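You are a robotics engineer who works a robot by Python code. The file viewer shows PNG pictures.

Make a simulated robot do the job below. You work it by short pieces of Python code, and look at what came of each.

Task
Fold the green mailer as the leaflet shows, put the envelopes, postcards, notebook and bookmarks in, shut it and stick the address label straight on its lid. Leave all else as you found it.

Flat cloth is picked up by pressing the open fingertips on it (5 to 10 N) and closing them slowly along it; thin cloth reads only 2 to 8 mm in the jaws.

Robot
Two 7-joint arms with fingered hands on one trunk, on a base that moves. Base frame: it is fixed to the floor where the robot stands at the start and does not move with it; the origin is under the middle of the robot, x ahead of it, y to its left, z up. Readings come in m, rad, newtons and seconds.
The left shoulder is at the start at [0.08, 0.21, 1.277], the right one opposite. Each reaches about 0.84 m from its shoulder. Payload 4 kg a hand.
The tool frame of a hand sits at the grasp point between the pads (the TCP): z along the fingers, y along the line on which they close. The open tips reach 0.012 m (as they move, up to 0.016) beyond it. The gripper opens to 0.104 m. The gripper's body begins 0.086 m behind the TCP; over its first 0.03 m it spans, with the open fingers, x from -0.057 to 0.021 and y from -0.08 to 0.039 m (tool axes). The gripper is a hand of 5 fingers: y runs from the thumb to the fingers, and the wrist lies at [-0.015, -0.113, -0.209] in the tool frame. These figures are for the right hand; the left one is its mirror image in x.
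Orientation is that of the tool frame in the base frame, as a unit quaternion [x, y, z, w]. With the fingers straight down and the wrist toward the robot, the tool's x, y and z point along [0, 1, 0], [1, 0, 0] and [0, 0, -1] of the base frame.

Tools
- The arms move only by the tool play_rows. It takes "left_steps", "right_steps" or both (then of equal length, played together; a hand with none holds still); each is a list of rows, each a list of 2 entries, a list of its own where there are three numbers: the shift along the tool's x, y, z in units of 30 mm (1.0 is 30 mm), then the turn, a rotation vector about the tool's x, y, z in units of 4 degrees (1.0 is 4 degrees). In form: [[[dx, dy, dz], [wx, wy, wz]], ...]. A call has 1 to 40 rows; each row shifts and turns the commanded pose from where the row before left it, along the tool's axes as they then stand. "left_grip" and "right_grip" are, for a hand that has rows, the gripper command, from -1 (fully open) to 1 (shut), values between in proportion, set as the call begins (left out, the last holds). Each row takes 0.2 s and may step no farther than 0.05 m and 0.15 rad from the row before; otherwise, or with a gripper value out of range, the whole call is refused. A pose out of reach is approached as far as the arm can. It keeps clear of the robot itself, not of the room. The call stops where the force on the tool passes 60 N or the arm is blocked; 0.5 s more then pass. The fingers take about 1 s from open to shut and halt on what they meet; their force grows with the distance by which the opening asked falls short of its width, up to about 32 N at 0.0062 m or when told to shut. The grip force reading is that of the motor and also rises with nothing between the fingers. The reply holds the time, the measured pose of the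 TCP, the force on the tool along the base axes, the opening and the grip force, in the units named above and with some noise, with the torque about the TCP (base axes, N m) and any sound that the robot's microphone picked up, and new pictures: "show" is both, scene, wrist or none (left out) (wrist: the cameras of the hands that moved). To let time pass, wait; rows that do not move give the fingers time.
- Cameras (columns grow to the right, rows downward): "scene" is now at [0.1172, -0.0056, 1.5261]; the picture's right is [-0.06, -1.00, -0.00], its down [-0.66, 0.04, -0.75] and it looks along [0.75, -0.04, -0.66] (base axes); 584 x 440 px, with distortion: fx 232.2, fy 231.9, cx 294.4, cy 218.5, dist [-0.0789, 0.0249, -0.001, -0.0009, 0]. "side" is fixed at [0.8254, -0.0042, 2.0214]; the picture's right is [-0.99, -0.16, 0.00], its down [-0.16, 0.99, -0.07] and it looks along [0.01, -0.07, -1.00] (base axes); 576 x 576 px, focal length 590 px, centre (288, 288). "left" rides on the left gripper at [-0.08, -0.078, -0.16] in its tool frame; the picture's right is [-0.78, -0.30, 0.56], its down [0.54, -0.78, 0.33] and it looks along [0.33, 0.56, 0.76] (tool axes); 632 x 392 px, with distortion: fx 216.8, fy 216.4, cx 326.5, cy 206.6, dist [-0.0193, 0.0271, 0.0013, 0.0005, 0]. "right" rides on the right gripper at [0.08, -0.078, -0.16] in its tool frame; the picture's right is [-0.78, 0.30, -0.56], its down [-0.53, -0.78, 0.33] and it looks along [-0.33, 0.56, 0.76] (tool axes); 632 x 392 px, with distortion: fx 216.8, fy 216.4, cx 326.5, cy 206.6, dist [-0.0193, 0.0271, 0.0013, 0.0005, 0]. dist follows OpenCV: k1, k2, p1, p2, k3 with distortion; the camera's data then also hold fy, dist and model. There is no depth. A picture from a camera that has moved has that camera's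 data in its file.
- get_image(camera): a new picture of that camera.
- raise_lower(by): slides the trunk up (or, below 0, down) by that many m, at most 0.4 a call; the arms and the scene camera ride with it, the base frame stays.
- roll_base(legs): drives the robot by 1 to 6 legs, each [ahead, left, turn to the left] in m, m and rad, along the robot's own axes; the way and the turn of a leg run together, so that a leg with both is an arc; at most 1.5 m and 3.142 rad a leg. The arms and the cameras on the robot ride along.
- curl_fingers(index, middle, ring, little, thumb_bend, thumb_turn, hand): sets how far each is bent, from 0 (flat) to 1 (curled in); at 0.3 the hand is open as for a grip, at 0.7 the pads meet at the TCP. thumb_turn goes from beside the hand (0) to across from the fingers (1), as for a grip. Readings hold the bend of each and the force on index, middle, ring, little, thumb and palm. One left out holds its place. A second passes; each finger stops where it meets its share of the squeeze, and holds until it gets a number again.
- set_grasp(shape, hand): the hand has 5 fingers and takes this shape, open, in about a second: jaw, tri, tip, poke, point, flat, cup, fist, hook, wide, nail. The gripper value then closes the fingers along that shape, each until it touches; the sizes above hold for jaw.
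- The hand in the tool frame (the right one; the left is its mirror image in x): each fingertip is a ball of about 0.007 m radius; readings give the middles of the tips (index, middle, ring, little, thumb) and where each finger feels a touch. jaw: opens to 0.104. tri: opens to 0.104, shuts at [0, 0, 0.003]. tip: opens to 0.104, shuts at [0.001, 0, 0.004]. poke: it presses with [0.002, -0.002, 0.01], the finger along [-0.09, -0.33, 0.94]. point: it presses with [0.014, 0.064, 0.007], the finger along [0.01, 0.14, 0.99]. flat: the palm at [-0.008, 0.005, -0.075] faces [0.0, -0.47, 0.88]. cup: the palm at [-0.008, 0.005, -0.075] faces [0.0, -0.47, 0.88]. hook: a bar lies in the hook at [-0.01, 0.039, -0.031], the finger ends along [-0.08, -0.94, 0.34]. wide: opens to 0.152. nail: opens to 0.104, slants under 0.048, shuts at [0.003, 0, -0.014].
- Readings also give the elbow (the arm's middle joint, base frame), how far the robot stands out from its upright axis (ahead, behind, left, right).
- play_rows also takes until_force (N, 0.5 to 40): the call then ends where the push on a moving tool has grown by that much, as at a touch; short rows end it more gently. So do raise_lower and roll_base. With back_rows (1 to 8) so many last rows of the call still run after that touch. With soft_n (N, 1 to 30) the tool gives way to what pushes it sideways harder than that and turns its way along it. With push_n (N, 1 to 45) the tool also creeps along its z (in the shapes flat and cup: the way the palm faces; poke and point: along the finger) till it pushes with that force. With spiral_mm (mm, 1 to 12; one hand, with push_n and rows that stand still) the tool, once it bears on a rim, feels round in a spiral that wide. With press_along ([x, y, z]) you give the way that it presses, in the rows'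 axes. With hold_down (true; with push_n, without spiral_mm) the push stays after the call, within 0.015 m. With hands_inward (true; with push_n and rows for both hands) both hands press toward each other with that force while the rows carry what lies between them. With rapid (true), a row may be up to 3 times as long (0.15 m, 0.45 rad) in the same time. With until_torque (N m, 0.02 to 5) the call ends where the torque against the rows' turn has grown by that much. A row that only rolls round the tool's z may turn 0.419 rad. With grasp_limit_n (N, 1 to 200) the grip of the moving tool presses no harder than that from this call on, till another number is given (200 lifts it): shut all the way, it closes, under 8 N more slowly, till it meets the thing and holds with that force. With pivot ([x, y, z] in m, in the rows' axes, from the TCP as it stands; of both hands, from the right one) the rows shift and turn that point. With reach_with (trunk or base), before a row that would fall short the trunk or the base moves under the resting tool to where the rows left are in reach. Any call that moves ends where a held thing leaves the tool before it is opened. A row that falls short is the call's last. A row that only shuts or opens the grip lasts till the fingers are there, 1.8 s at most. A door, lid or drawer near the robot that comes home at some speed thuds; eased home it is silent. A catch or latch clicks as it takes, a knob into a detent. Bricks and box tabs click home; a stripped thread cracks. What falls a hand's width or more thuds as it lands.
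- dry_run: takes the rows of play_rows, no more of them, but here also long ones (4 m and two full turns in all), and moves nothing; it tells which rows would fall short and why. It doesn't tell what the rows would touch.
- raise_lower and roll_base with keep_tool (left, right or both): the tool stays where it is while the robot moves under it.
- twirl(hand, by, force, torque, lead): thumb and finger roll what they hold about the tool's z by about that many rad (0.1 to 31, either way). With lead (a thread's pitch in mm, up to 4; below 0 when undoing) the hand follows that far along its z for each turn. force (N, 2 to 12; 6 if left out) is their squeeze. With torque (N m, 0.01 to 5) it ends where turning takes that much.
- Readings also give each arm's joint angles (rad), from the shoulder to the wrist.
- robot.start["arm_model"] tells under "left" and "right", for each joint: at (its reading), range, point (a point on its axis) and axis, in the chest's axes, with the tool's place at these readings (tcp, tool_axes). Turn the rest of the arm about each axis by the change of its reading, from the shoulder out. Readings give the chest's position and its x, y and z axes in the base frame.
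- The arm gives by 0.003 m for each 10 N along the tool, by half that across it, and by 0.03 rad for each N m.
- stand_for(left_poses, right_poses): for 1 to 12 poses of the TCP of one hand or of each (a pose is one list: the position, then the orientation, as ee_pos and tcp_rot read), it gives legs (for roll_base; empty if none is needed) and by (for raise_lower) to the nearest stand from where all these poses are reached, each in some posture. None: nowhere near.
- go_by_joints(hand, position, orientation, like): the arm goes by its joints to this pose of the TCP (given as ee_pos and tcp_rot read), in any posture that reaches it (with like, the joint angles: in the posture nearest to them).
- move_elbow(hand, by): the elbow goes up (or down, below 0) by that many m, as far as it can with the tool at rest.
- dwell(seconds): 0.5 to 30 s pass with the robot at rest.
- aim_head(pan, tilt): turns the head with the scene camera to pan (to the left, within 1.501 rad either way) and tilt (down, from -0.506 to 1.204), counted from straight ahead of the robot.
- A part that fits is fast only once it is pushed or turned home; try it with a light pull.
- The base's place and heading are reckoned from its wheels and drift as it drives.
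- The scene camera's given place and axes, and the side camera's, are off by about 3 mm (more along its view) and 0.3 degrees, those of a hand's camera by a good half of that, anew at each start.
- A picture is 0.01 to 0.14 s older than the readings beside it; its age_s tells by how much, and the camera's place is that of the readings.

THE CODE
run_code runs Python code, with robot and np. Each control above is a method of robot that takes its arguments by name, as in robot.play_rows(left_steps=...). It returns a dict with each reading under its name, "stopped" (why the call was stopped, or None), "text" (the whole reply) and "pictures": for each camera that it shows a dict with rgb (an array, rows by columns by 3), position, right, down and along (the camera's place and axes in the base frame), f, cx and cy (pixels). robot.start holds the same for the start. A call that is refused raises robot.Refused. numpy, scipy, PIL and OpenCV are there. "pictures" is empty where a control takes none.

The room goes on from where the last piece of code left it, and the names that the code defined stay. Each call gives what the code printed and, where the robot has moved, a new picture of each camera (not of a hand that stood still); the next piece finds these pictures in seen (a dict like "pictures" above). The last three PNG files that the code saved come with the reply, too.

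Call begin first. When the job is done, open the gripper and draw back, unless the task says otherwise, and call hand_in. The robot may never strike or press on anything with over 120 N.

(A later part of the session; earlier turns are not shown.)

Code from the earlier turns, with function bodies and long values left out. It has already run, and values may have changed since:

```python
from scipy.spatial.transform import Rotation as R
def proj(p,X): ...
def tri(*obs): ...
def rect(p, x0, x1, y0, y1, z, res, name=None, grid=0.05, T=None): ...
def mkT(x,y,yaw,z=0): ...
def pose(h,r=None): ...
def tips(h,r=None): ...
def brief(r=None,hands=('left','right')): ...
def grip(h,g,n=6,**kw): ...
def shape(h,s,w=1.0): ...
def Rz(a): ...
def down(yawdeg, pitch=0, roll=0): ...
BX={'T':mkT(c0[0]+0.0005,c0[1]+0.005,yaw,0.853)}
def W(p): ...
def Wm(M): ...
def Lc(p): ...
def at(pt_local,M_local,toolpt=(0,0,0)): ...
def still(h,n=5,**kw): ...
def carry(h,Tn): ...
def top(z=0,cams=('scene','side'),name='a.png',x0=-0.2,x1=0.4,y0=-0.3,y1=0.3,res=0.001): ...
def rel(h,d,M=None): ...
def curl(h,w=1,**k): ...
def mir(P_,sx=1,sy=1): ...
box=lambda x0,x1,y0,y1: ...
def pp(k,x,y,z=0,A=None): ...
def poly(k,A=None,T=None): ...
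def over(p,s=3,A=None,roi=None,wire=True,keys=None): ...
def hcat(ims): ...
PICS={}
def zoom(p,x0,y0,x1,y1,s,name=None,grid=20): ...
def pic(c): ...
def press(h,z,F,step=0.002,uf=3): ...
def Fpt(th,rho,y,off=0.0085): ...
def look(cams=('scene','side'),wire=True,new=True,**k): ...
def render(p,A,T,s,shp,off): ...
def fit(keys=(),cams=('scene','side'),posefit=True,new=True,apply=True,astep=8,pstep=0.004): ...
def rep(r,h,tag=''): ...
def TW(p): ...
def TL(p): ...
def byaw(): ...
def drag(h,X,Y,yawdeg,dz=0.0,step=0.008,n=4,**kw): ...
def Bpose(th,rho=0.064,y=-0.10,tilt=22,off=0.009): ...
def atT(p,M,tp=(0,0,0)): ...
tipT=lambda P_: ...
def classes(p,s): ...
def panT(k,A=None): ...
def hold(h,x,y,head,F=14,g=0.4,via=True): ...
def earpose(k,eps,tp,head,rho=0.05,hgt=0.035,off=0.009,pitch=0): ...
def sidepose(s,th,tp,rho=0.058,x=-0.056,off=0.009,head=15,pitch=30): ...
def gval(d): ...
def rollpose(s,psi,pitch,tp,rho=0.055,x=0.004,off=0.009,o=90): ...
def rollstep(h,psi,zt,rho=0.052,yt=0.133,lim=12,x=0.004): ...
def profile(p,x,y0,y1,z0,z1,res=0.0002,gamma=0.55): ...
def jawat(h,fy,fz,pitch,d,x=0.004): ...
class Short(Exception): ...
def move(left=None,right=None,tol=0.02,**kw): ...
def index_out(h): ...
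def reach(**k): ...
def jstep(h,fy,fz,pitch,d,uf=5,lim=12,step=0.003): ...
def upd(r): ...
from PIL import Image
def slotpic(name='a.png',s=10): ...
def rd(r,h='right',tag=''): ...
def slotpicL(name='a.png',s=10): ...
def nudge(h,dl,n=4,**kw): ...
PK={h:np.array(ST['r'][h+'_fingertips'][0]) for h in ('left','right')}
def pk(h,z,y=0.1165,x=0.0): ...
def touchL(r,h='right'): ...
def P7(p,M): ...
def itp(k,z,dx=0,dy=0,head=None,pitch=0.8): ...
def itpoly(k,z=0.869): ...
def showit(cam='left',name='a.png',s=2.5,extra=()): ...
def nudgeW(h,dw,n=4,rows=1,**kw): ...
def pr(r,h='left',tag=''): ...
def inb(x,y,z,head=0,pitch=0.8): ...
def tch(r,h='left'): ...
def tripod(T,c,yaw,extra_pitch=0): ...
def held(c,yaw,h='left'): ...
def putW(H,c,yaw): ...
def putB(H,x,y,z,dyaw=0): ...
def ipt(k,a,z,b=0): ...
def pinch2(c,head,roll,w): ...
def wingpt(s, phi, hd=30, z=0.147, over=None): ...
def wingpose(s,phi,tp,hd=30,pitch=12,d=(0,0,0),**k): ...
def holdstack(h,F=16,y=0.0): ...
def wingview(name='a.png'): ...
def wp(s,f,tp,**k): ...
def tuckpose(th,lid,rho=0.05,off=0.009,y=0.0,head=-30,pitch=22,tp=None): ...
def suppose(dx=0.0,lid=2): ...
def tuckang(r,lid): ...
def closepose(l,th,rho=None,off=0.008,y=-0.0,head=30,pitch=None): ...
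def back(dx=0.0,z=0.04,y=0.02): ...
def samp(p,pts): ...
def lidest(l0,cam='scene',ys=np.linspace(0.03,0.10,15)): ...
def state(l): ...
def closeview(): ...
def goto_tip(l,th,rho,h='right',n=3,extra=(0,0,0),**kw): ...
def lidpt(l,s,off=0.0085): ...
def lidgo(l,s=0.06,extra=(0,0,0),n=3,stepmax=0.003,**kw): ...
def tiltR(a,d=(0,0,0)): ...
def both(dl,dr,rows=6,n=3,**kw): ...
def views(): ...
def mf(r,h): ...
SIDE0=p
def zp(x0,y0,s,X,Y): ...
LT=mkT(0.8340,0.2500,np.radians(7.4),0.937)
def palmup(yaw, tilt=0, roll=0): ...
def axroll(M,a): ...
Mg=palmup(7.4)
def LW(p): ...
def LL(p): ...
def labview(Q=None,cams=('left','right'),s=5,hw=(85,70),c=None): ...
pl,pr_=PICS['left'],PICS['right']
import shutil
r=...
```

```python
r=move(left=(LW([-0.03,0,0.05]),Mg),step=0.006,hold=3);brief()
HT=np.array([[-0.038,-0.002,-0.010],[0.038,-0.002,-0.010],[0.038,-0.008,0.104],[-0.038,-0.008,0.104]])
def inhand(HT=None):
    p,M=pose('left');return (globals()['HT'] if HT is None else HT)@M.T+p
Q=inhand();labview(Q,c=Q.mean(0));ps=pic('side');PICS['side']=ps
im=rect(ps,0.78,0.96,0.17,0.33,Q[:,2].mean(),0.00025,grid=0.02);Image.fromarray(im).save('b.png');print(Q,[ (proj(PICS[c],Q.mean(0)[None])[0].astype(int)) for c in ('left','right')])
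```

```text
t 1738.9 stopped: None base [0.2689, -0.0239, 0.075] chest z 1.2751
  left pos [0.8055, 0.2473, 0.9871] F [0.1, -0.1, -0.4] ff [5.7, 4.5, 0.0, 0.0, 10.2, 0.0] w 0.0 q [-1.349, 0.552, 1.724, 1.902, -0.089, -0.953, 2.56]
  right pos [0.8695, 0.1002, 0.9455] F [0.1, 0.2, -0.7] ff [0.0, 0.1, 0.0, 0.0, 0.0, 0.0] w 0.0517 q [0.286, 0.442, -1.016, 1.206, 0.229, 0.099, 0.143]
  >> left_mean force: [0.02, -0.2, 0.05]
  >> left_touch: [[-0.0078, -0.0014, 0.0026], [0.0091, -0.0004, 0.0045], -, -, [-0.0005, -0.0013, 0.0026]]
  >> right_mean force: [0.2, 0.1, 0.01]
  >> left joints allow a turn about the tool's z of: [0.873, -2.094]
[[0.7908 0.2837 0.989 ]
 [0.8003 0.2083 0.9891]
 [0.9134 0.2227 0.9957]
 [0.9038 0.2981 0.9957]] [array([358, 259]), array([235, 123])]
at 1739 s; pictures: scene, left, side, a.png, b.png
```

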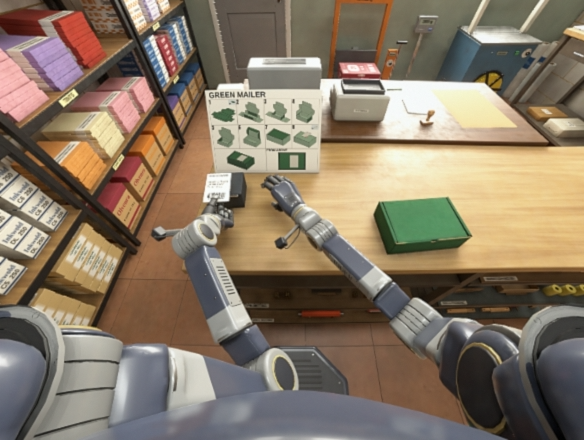

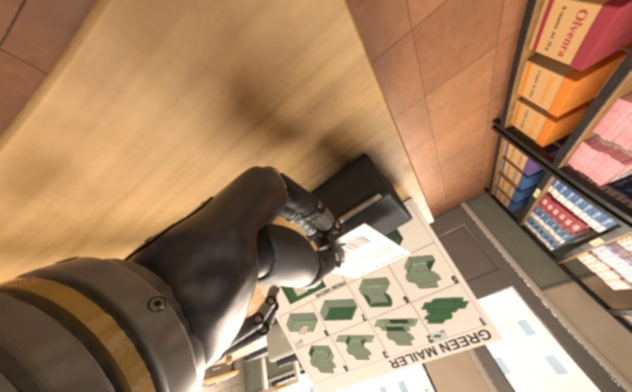

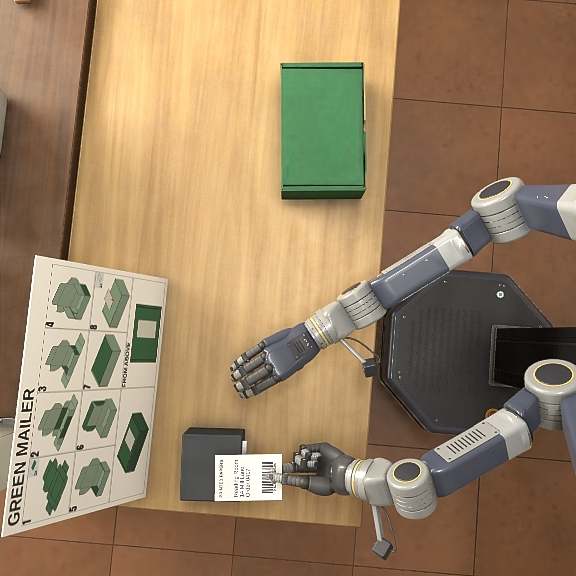

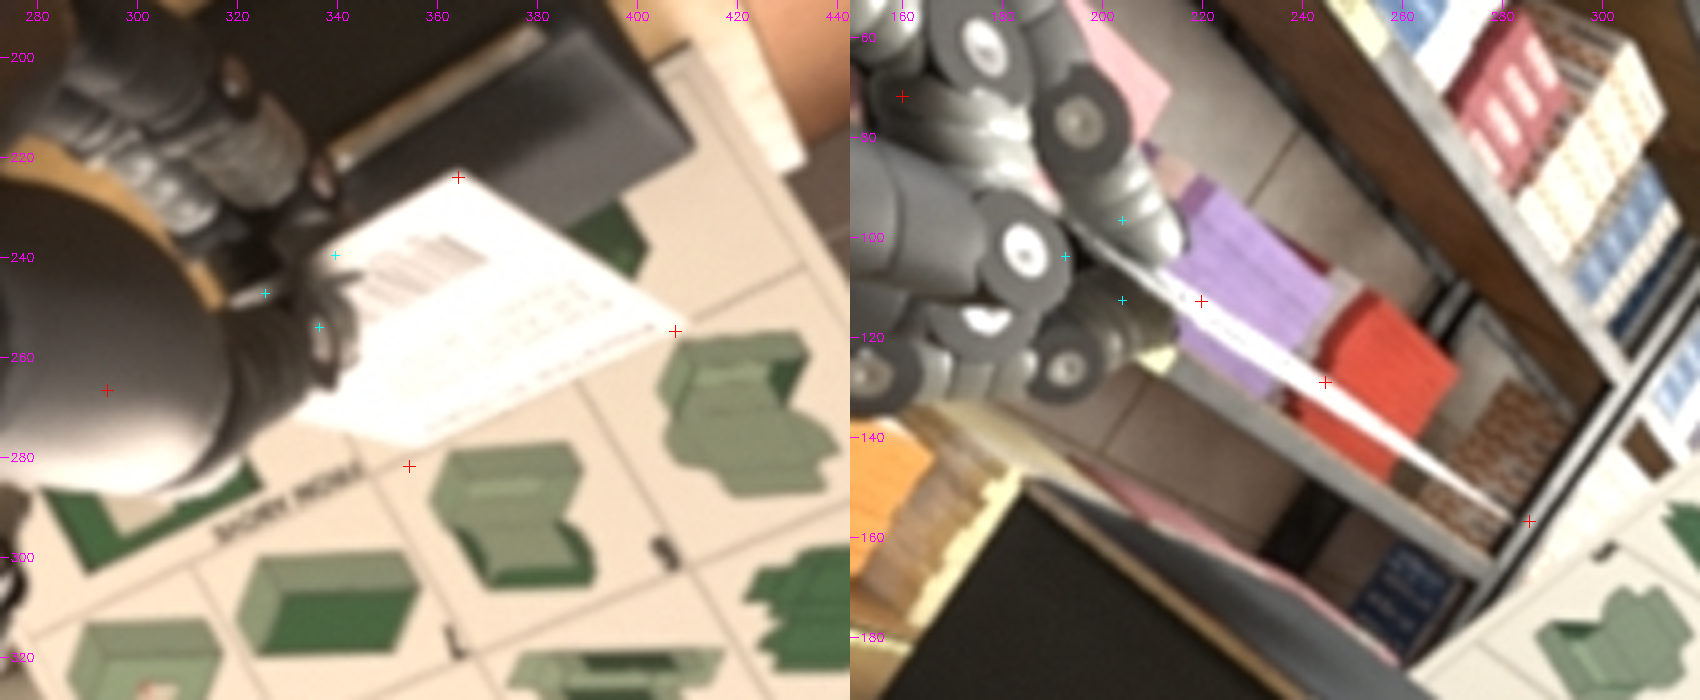

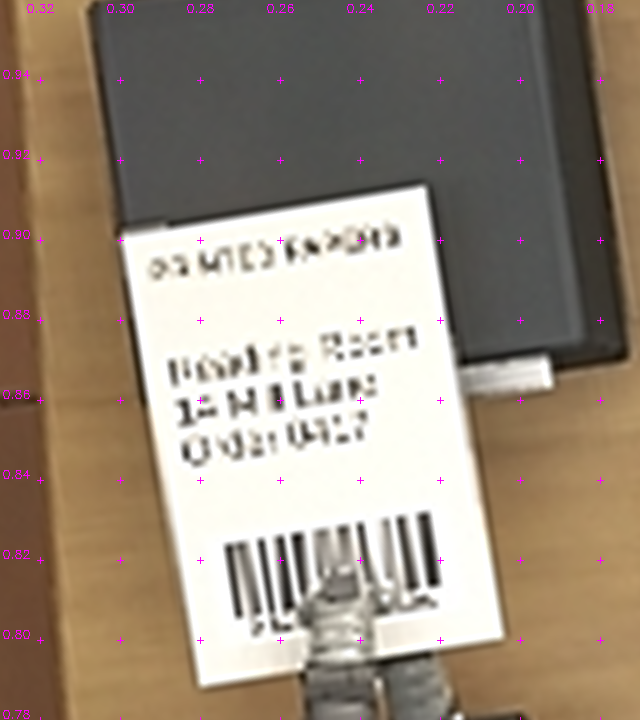

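```python
r=move(left=(np.array([0.78,0.22,1.04]),Mg),right=[(np.array([0.82,0.0,1.04]),down(35,45)),(np.array([0.78,-0.20,1.09]),down(25,30))],step=0.015)
print(r['left_elbow'],r['right_elbow'],tips('right')[:,2].min())
r=upd(robot.roll_base(legs=[[-0.06,-0.53,0]]));brief()
Q=inhand();labview(Q,cams=('left','side'),c=Q.mean(0))
```

```text
err right [ 0.0001  0.0022 -0.0028] 0.005
[0.3534, 0.0087, 1.039] [0.3846, -0.4243, 1.0513] 1.0677841243092017
t 1748.3 stopped: None base [0.2519, -0.5623, 0.082] chest z 1.2753
  left pos [0.7621, -0.3101, 1.0401] F [-0.4, -0.6, -0.1] ff [5.3, 4.4, 0.0, 0.0, 9.8, 0.0] w 0.0 q [-1.428, 0.654, 1.674, 2.089, -0.257, -1.1, 2.615]
  right pos [0.7683, -0.7278, 1.0886] F [0.2, -0.3, 0.5] ff [0.0, 0.0, 0.0, 0.0, 0.0, 0.1] w 0.0517 q [1.454, 0.731, -1.377, 2.143, 0.829, -0.939, 0.038]
  >> left_touch: [[-0.0081, -0.0009, 0.0033], [0.0081, -0.0007, 0.0044], -, -, [-0.0003, -0.0016, 0.0031]]
at 1748 s; pictures: scene, right, left, side, a.png
```

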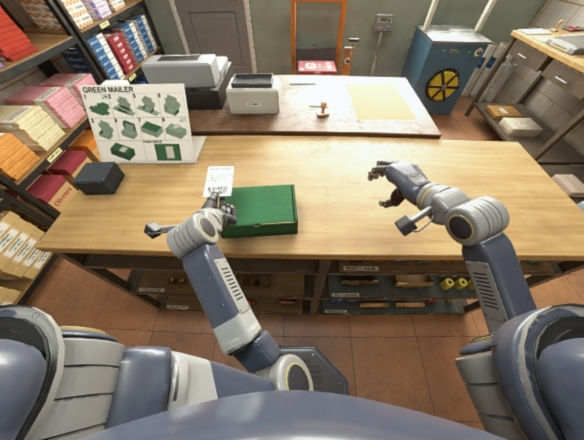

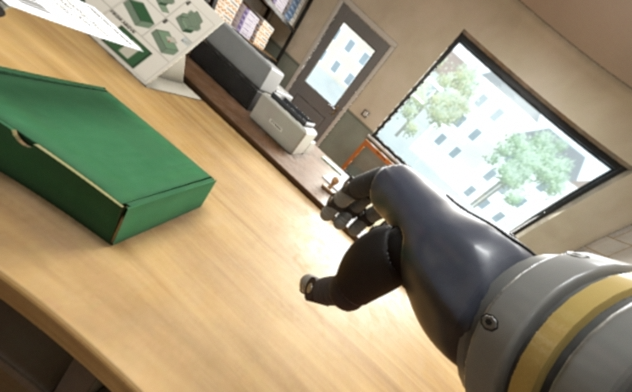

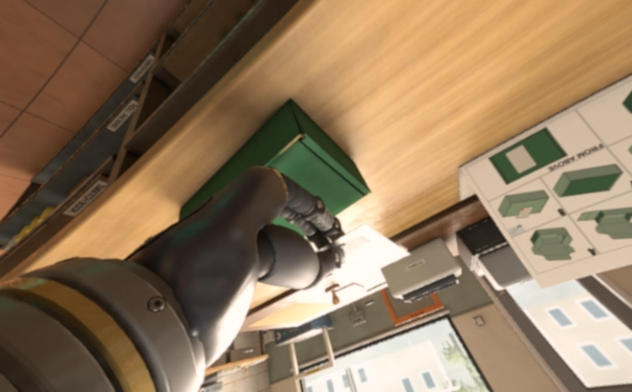

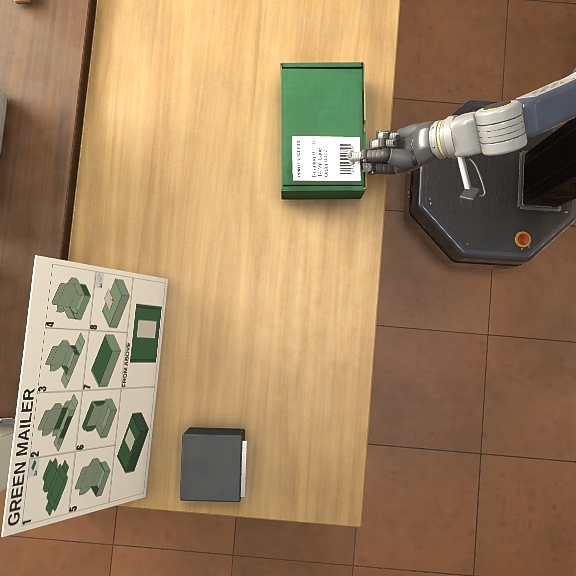

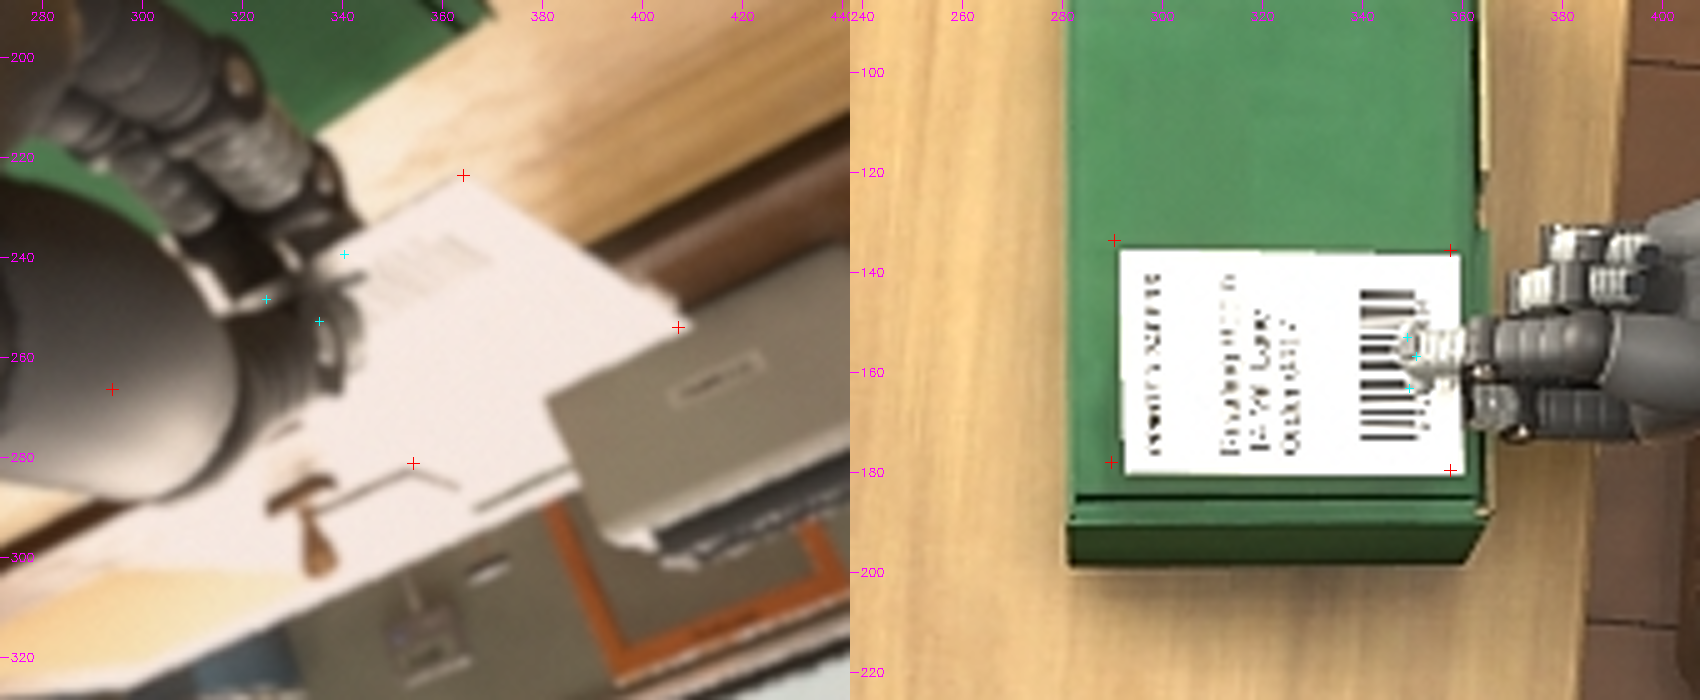

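```python
def labframe(HT):
    c=HT.mean(0);ex=(HT[2]+HT[3]-HT[0]-HT[1]);ex/=np.linalg.norm(ex);ey=HT[0]+HT[3]-HT[1]-HT[2];ey-=ex*(ex@ey);ey/=np.linalg.norm(ey)
    return c,np.array([ex,ey,np.cross(ex,ey)]).T
LAB=np.array([[-0.057,0.038,0],[-0.057,-0.038,0],[0.057,-0.038,0],[0.057,0.038,0]])  # NL NR FR FL
c_,A_=labframe(HT);A_=A_@Rz(2.1);HT=LAB@A_.T+c_+[-0.001,0.001,-0.002]
def placepose(tilt,h,dx=0,dy=0,dyaw=0,roll=0):
    c,A=labframe(HT);far=(HT[2]+HT[3])/2
    Ml=Wm(Rz(dyaw)@R.from_euler('y',tilt,degrees=True).as_matrix()@R.from_euler('x',roll,degrees=True).as_matrix());M=Ml@A.T
    return W([0.001+0.057+dx,-0.02+dy,0.0748+h])-M@far,M
shape('right','poke',0)
PRv=at([0.02,-0.13,0.13],down(65,35),PK['right'])
a=move(left=[placepose(16,0.04),placepose(16,0.0)],right=[PRv,at([0.045,-0.02,0.08],down(65,35),PK['right'])],dry=True)
if 'every row' in a['text'][:30]:
    r=move(left=placepose(16,0.035),right=PRv,step=0.012,hold=3);brief();print(r['left_elbow'],r['right_elbow'])
    Q=inhand();labview(Q,cams=('left','right'),c=Q.mean(0));shutil.copy('a.png','b.png');labview(Q,cams=('side','scene'),c=Q.mean(0),s=8,hw=(53,45))
    print({c:proj(PICS[c],Q.mean(0)[None])[0].astype(int) for c in PICS})
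```

```text
every row is in reach
left fingertips at the last pose, as now bent (base frame): [[0.783, -0.41, 0.958], [0.786, -0.427, 0.957], [0.726, -0.45, 0.988], [0.722, -0.463, 0.991], [0.787, -0.418, 0.968]]
right fingertips at the last pose, as now bent (base frame): [[0.87, -0.395, 0.946], [0.868, -0.438, 0.979], [0.881, -0.449, 0.982], [0.893, -0.456, 0.987], [0.836, -0.383, 0.991]]
t 1755.1 stopped: None base [0.252, -0.5623, 0.082] chest z 1.2764
  left pos [0.784, -0.4185, 0.9971] F [-0.9, -0.2, 0.5] ff [5.1, 4.2, 0.1, 0.0, 9.3, 0.0] w 0.0 q [-1.388, 0.986, 1.518, 1.813, -0.803, -1.183, 2.798]
  right pos [0.8586, -0.5212, 0.9948] F [-0.3, -0.7, 0.5] ff [0.0, 0.2, 0.0, 0.0, 0.0, 0.0] w 0.0 q [0.541, 0.89, -1.115, 1.11, 1.895, -0.86, -1.25]
  >> left_mean force: [-0.09, 0.08, -0.04]
  >> left_touch: [[-0.008, -0.0013, 0.0024], [0.0088, -0.0004, 0.002], -, -, [-0.0001, -0.0023, 0.0036]]
  >> right_mean force: [-0.03, -0.01, -0.34]
  >> left joints allow a turn about the tool's z of: [4.189, -2.269]
  >> right joints allow a turn about the tool's z of: [0.349, -1.571]
[0.365, -0.5958, 1.109] [0.5521, -0.8811, 1.0839]
{'scene': array([260, 190]), 'side': array([320, 105]), 'left': array([357, 259]), 'right': array([273, 178])}
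at 1755 s; pictures: scene, right, left, side, b.png, a.png
```

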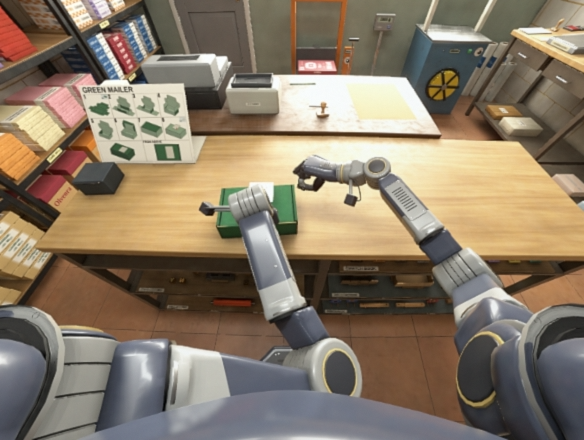

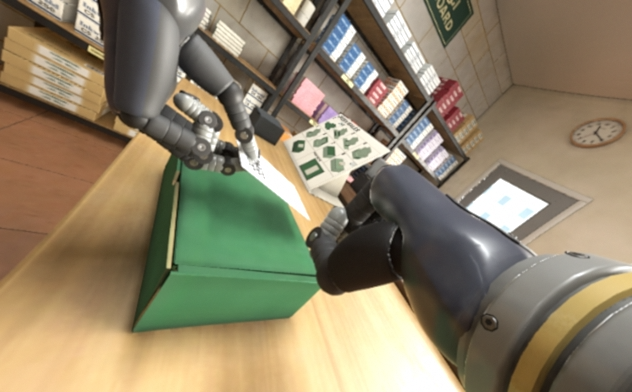

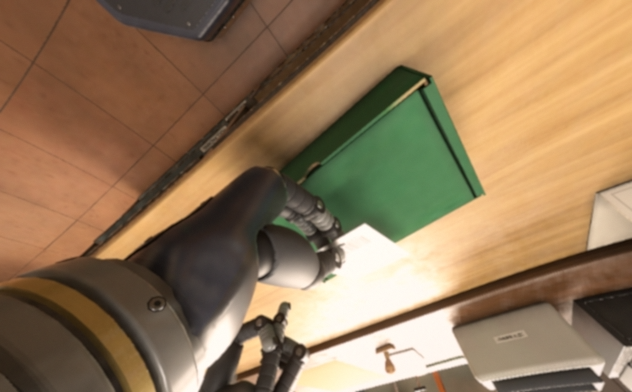

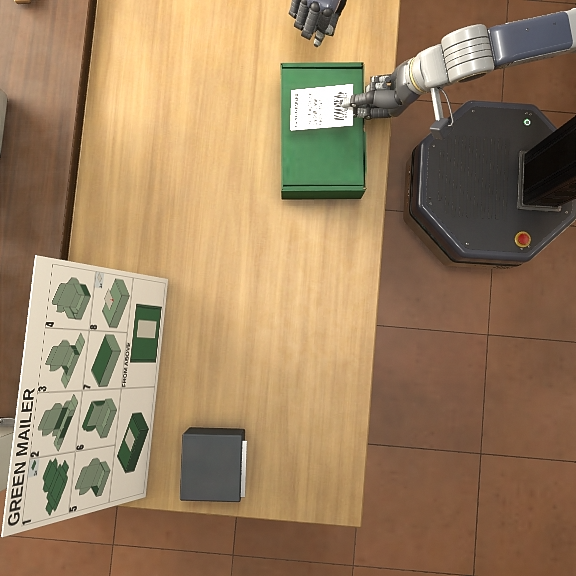

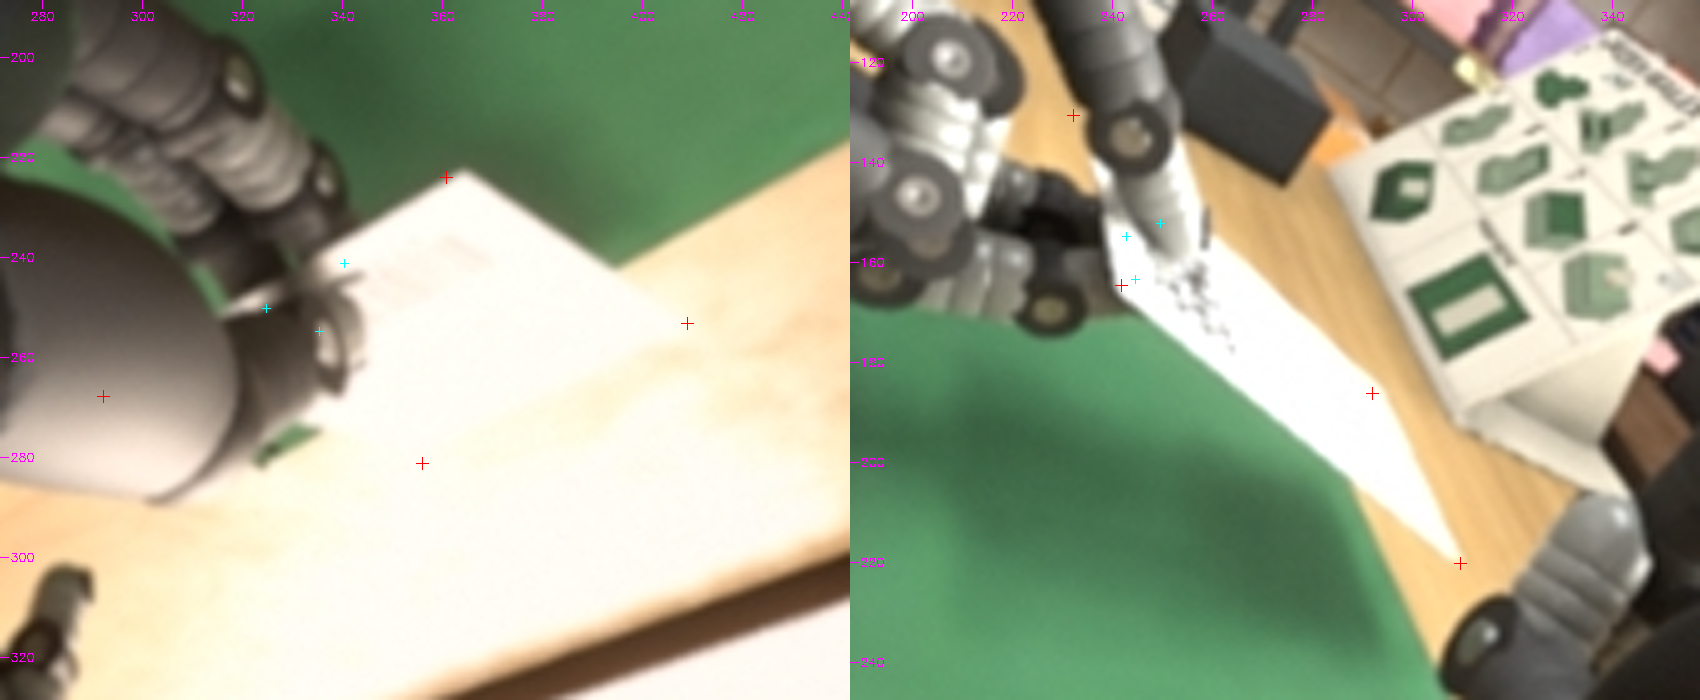

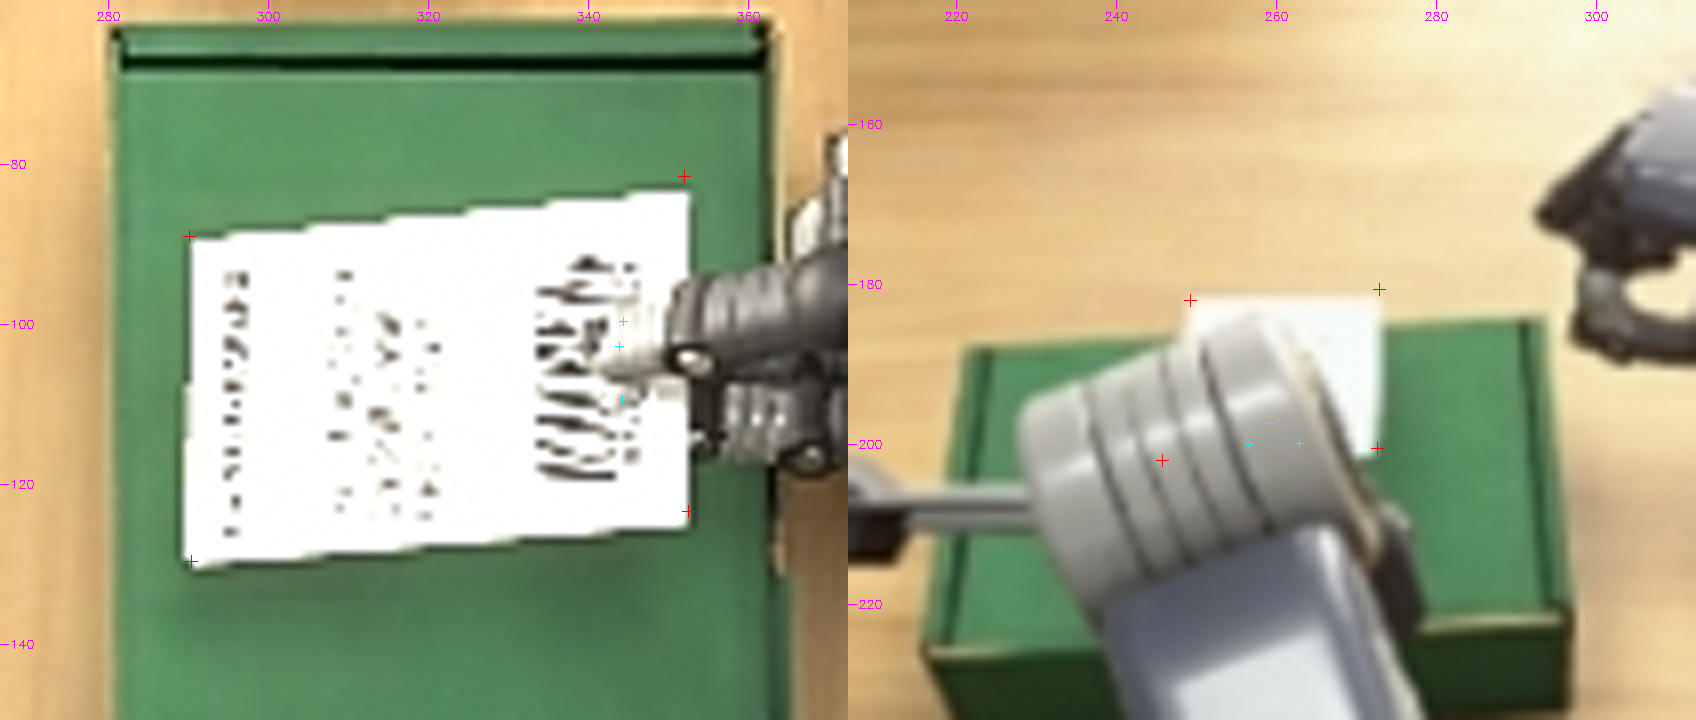

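```python
from scipy.ndimage import map_coordinates
def avgpic(c,n=4):
    ps=[pic(c) for i in range(n)];p=dict(ps[-1]);p['rgb']=np.mean([q['rgb'] for q in ps],0);return p
def edgefit(p,A,B,nrm,ch,w=0.007,ts=None,sign=1):
    # A,B local pts, nrm local outward normal; returns offset(mid), angle(deg, + = ccw from above)
    A,B,nrm=map(lambda v:np.array(v,float),(A,B,nrm));img=ch(p['rgb'].astype(float));S=np.linspace(-w,w,57)
    ts=np.linspace(0.08,0.92,60) if ts is None else ts;o=[]
    for t in ts:
        P=np.array([W(A+(B-A)*t+nrm*s) for s in S]);u=proj(p,P);v=map_coordinates(img,[u[:,1],u[:,0]],order=1)
        g=np.maximum(-sign*np.diff(v),0);k=np.argmax(np.convolve(g,np.ones(7),'same'));sl=slice(max(k-9,0),k+10)
        o.append((g[sl]*((S[1:]+S[:-1])/2)[sl]).sum()/max(g[sl].sum(),1e-6))
    o=np.array(o);L=np.linalg.norm((B-A)[:2]);x=(ts-0.5)*L;m=np.ones(len(x),bool)
    for it in range(3):
        c=np.polyfit(x[m],o[m],1);e=o-np.polyval(c,x);m=np.abs(e)<max(2*e[m].std(),0.0004)
    d=(B-A)/np.linalg.norm(B-A);sg=np.sign(d[0]*nrm[1]-d[1]*nrm[0])
    return round(float(c[1]),4),round(float(np.degrees(np.arctan(c[0]))*sg),2),round(float(e[m].std()),4)
blue=lambda a:a[...,2];red=lambda a:a[...,0];grn=lambda a:a[...,1]
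def boxedges(p):
    print('rear',edgefit(p,[0.078,-0.12,0.0752],[0.078,0.12,0.0752],[1,0,0],red,sign=-1))
    print('lid right',edgefit(p,[-0.07,-0.111,0.071],[0.075,-0.111,0.075],[0,-1,0],grn,w=0.004))
    print('lid left',edgefit(p,[-0.07,0.111,0.071],[0.075,0.111,0.075],[0,1,0],grn,w=0.004))
    print('wall right',edgefit(p,[-0.07,-0.122,0.075],[0.07,-0.122,0.075],[0,-1,0],red,w=0.005,sign=-1))
def labedges(p,Ql):
    NL,NR,FR,FL=Ql
    print('far',edgefit(p,FR,FL,[1,0,0],blue,w=0.006),'near',edgefit(p,NR,NL,[-1,0,0],blue,w=0.004))
    print('left',edgefit(p,NL,FL,[0,1,0],blue,w=0.006),'right',edgefit(p,NR,FR,[0,-1,0],blue,w=0.006))
p=avgpic('side');boxedges(p);Ql=Lc(inhand());print(Ql.round(4));labedges(p,Ql)
print('box (unoccluded picture)');boxedges(SIDE0)
for k,i,obs in (('FR',2,[('right',188,108,5,612,565),('scene',207,145,8,536,295)]),('FL',3,[('right',188,108,5,531,390),('scene',207,145,8,339,297)]),('NR',1,[('right',188,108,5,267,292),('scene',207,145,8,530,457)])):
    X,e=tri(*[(PICS[o[0]],*zp(*o[1:])) for o in obs]);print(k,Lc(X).round(4),np.round(e,4))
```

```text
rear (-0.0001, 0.21, 0.0001)
lid right (-0.0, 0.81, 0.0)
lid left (0.0013, 0.49, 0.0)
wall right (0.0006, 1.16, 0.0003)
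[[-0.0498  0.0193  0.1398]
 [-0.0493 -0.0567  0.14  ]
 [ 0.0603 -0.056   0.1088]
 [ 0.0598  0.0199  0.1086]]
far (0.0005, -2.55, 0.0003) near (0.0005, -0.67, 0.0001)
left (0.0021, -1.05, 0.0004) right (-0.0021, -1.23, 0.0004)
box (unoccluded picture)
rear (-0.0003, 0.19, 0.0001)
lid right (-0.0, 0.8, 0.0)
lid left (0.0013, 0.49, 0.0)
wall right (0.0006, 1.17, 0.0003)
FR [ 0.058  -0.0582  0.1091] [0.0011 0.0011]
FL [0.0614 0.0209 0.1098] [0.0009 0.0009]
NR [-0.0501 -0.0567  0.1377] [0.0012 0.0012]
at 1755 s; pictures: none, as the robot has not moved
```

```python
T_=BX['T'];BX['T']=mkT(T_[0,3],T_[1,3],np.arctan2(T_[1,0],T_[0,0])+np.radians(0.45),T_[2,3])
# update in-hand pose: yaw -1.15 deg about the far edge centre, near end 1.5 mm lower
p_,M_=pose('left');Qw=inhand();fc=(Qw[2]+Qw[3])/2;Qw=(Qw-fc)@Rz(-1.45).T+fc;Qw[:2,2]-=0.0012;HT=(Qw-p_)@M_
r=move(left=placepose(15.5,0.006),step=0.005,hold=3,until_force=4);brief();print(touchL(r,'left'))
Q=inhand();Ql=Lc(Q);print(Ql.round(4))
p=avgpic('side');labedges(p,Ql)
ims=[]
for c in ('left','right','scene'):
    q=avgpic(c,3);PICS[c]=q
    print(c,'far',edgefit(q,Ql[2],Ql[3],[1,0,0],blue,w=0.008),'left',edgefit(q,Ql[0],Ql[3],[0,1,0],blue,w=0.008),'right',edgefit(q,Ql[1],Ql[2],[0,-1,0],blue,w=0.008),'rear',edgefit(q,[0.078,-0.10,0.0752],[0.078,0.12,0.0752],[1,0,0],red,sign=-1,w=0.008))
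    q=dict(q);q['rgb']=q['rgb'].astype(np.uint8);ims.append(rect(q,-0.09,0.10,-0.13,0.13,0.0752,0.00047,grid=0.02,T=BX['T']))
Image.fromarray(hcat(ims)).save('b.png');labview(Q,cams=('left','right'),c=Q.mean(0))
```

```text
t 1757.0 stopped: None base [0.252, -0.5623, 0.082] chest z 1.2767
  left pos [0.7804, -0.4231, 0.9706] F [0.2, -0.4, 0.8] ff [5.0, 4.1, 0.0, 0.0, 9.3, 0.0] w 0.0 q [-1.422, 1.058, 1.656, 1.766, -0.852, -1.037, 2.793]
  right pos [0.8586, -0.5212, 0.9948] F [0.3, -0.3, 0.0] ff [0.1, 0.0, 0.0, 0.1, 0.1, 0.0] w 0.0 q [0.546, 0.899, -1.133, 1.11, 1.913, -0.852, -1.255]
  >> left_mean force: [-0.06, -0.12, -0.44]
  >> left_touch: [[-0.0075, -0.0001, 0.0023], [0.0091, -0.0007, 0.0027], -, -, [-0.0006, -0.0022, 0.0027]]
  >> right_mean force: [-0.01, 0.03, 0.02]
  >> left joints allow a turn about the tool's z of: [5.411, -2.094]
[[-0.0408, -0.0141, 0.1079], [-0.0404, -0.0307, 0.1084], None, None, [-0.0398, -0.021, 0.1098]]
[[-0.054   0.0182  0.1124]
 [-0.054  -0.0578  0.1122]
 [ 0.0554 -0.0576  0.0813]
 [ 0.0554  0.0184  0.0815]]
far (0.0002, -0.44, 0.0) near (-0.0005, 2.08, 0.0015)
left (-0.0004, 0.59, 0.0004) right (0.0007, 0.47, 0.0004)
left far (0.0004, -3.12, 0.0002) left (-0.0007, 0.53, 0.0) right (-0.001, 1.21, 0.0003) rear (-0.0038, -1.03, 0.0002)
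right far (0.0037, -1.68, 0.0002) left (0.0053, 1.19, 0.0009) right (0.0024, 0.51, 0.0002) rear (-0.0009, 0.23, 0.0004)
scene far (-0.0016, -4.29, 0.0001) left (-0.0025, 3.76, 0.0012) right (0.0021, 0.21, 0.0002) rear (-0.0058, -0.08, 0.0004)
at 1757 s; pictures: scene, left, side, b.png, a.png
```

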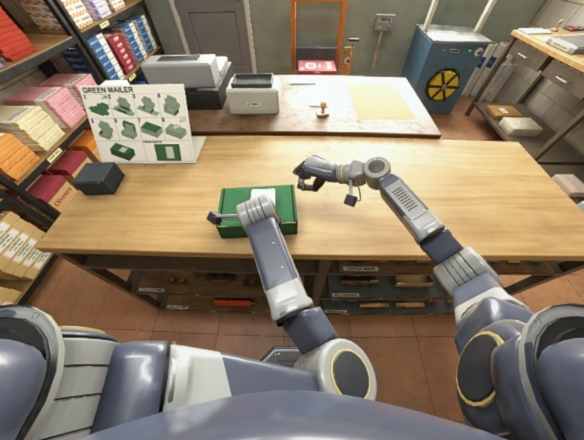

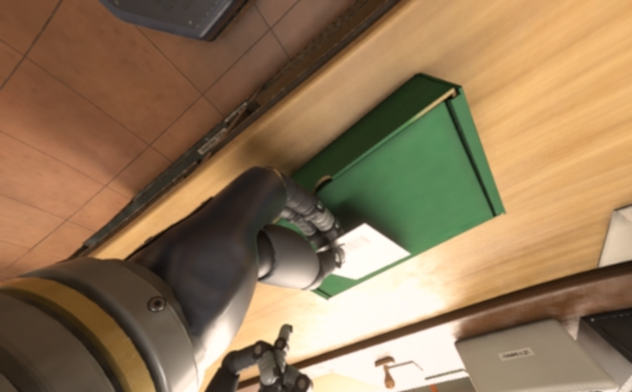

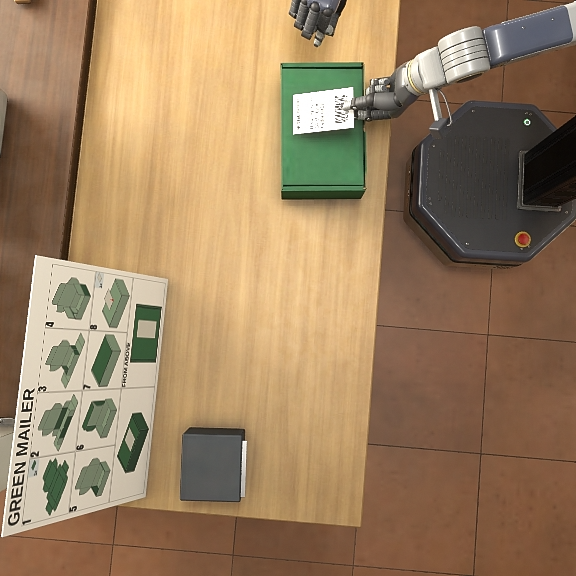

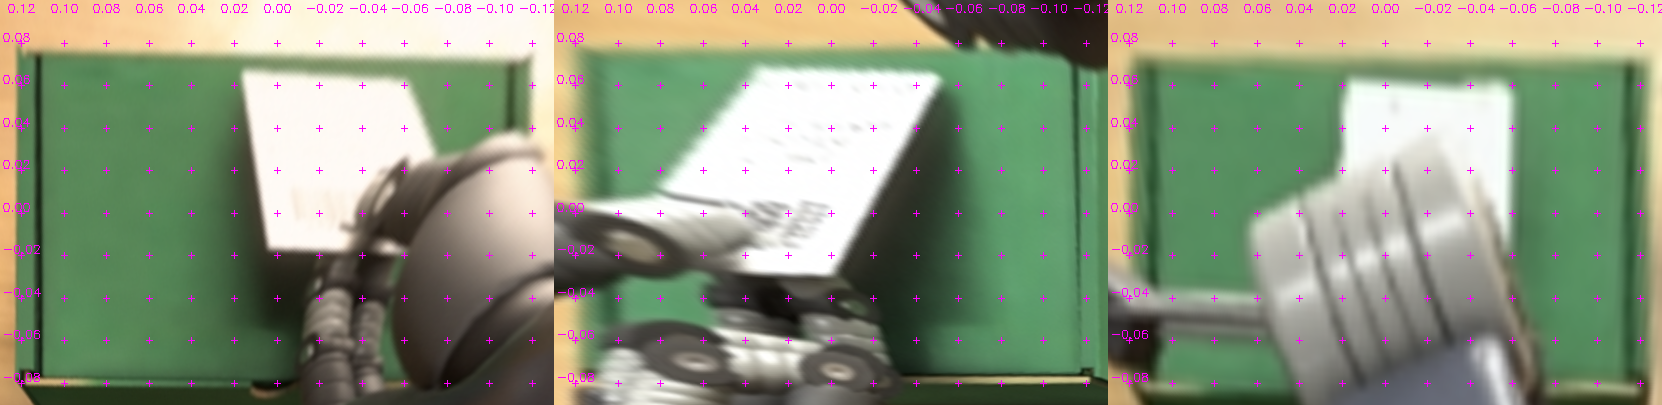

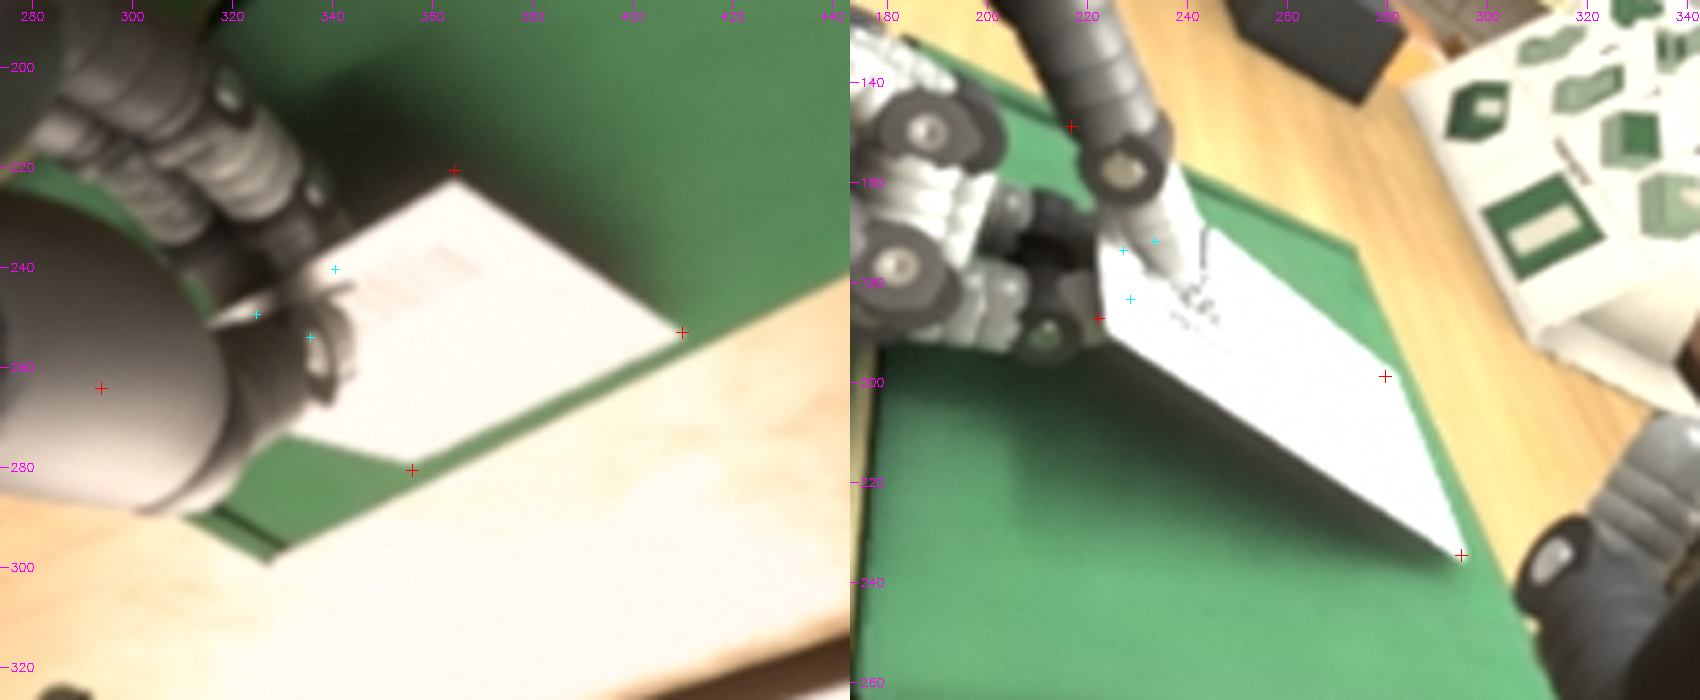

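```python
p_,M_=pose('left');Qw=inhand();c=Qw.mean(0);ax=(Qw[2]+Qw[3]-Qw[0]-Qw[1]);ax/=np.linalg.norm(ax);Qw=(Qw-c)@R.from_rotvec(ax*np.radians(1.3)).as_matrix().T+c;HT=(Qw-p_)@M_
def check(tag=''):
    Q=inhand();Ql=Lc(Q);print(Ql.round(4).tolist())
    p=avgpic('side',2);labedges(p,Ql);ims=[]
    for c in ('left','right'):
        q=avgpic(c,3);PICS[c]=q
        print(c,'far',edgefit(q,Ql[2],Ql[3],[1,0,0],blue,w=0.008),'left',edgefit(q,Ql[0],Ql[3],[0,1,0],blue,w=0.008),'right',edgefit(q,Ql[1],Ql[2],[0,-1,0],blue,w=0.008),'rear',edgefit(q,[0.078,-0.10,0.0752],[0.078,0.12,0.0752],[1,0,0],red,sign=-1,w=0.008))
        q=dict(q);q['rgb']=q['rgb'].astype(np.uint8);ims.append(rect(q,-0.09,0.10,-0.13,0.13,0.0752,0.00047,grid=0.02,T=BX['T']))
    p['rgb']=p['rgb'].astype(np.uint8);ims.append(rect(p,-0.09,0.10,-0.13,0.13,0.0752,0.00047,grid=0.02,T=BX['T']))
    Image.fromarray(hcat(ims)).save('b.png');labview(Q,cams=('left','right'),c=Q.mean(0))
r=move(left=placepose(15.5,0.004),step=0.002,hold=3);print(Lc(inhand()).round(4).tolist())
r=move(left=placepose(15.0,-0.001),step=0.002,hold=3,until_force=4);brief()
check()
```

```text
[[-0.0509, 0.0172, 0.109], [-0.0513, -0.0588, 0.1089], [0.0581, -0.0593, 0.0782], [0.0585, 0.0167, 0.0783]]
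STOP stopped in row 4 (left hand): the force on the tool changed by as much as was asked; the commanded pose now lies on the row's line, as far along as the tool got
  err left [ 0.0007 -0.0011  0.0034] 0.004
t 1759.4 stopped: stopped in row 4 (left hand): the force on the tool changed by as much as was asked; the commanded pose now lies on the row's line, as far along as the tool got base [0.252, -0.5623, 0.082] chest z 1.2762
  left pos [0.7833, -0.4241, 0.9651] F [0.2, 0.6, 1.7] ff [4.8, 6.3, 0.1, 0.0, 9.2, 0.0] w 0.0 q [-1.417, 1.051, 1.672, 1.758, -0.817, -1.016, 2.793]
  right pos [0.8584, -0.5212, 0.995] F [-0.1, -0.5, -0.8] ff [0.1, 0.0, 0.1, 0.1, 0.0, 0.1] w 0.0 q [0.546, 0.899, -1.133, 1.11, 1.913, -0.852, -1.253]
  >> left_touch: [[-0.0078, -0.0002, 0.0026], [0.0087, -0.0006, 0.0039], -, -, [0.0001, -0.0023, 0.003]]
  >> left joints allow a turn about the tool's z of: [5.061, -2.094]
  >> stopped in row 4 (left hand): the force on the tool changed by as much as was asked; the commanded pose now lies on the row's line, as far along as the tool got
[[-0.0514, 0.0168, 0.1067], [-0.0513, -0.0592, 0.1066], [0.0584, -0.0591, 0.0768], [0.0583, 0.0169, 0.0768]]
far (0.0009, -0.16, 0.0001) near (0.0001, 1.15, 0.0004)
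left (0.0019, 1.35, 0.0004) right (0.0, 1.51, 0.0004)
left far (0.0018, 2.25, 0.0002) left (0.0015, 1.67, 0.0001) right (0.0006, -0.79, 0.0005) rear (-0.0015, -1.01, 0.0002)
right far (0.0029, 2.81, 0.0003) left (0.0029, -1.13, 0.0015) right (-0.0035, -0.78, 0.0003) rear (-0.0008, 0.36, 0.0004)
at 1759 s; pictures: scene, left, side, b.png, a.png
```

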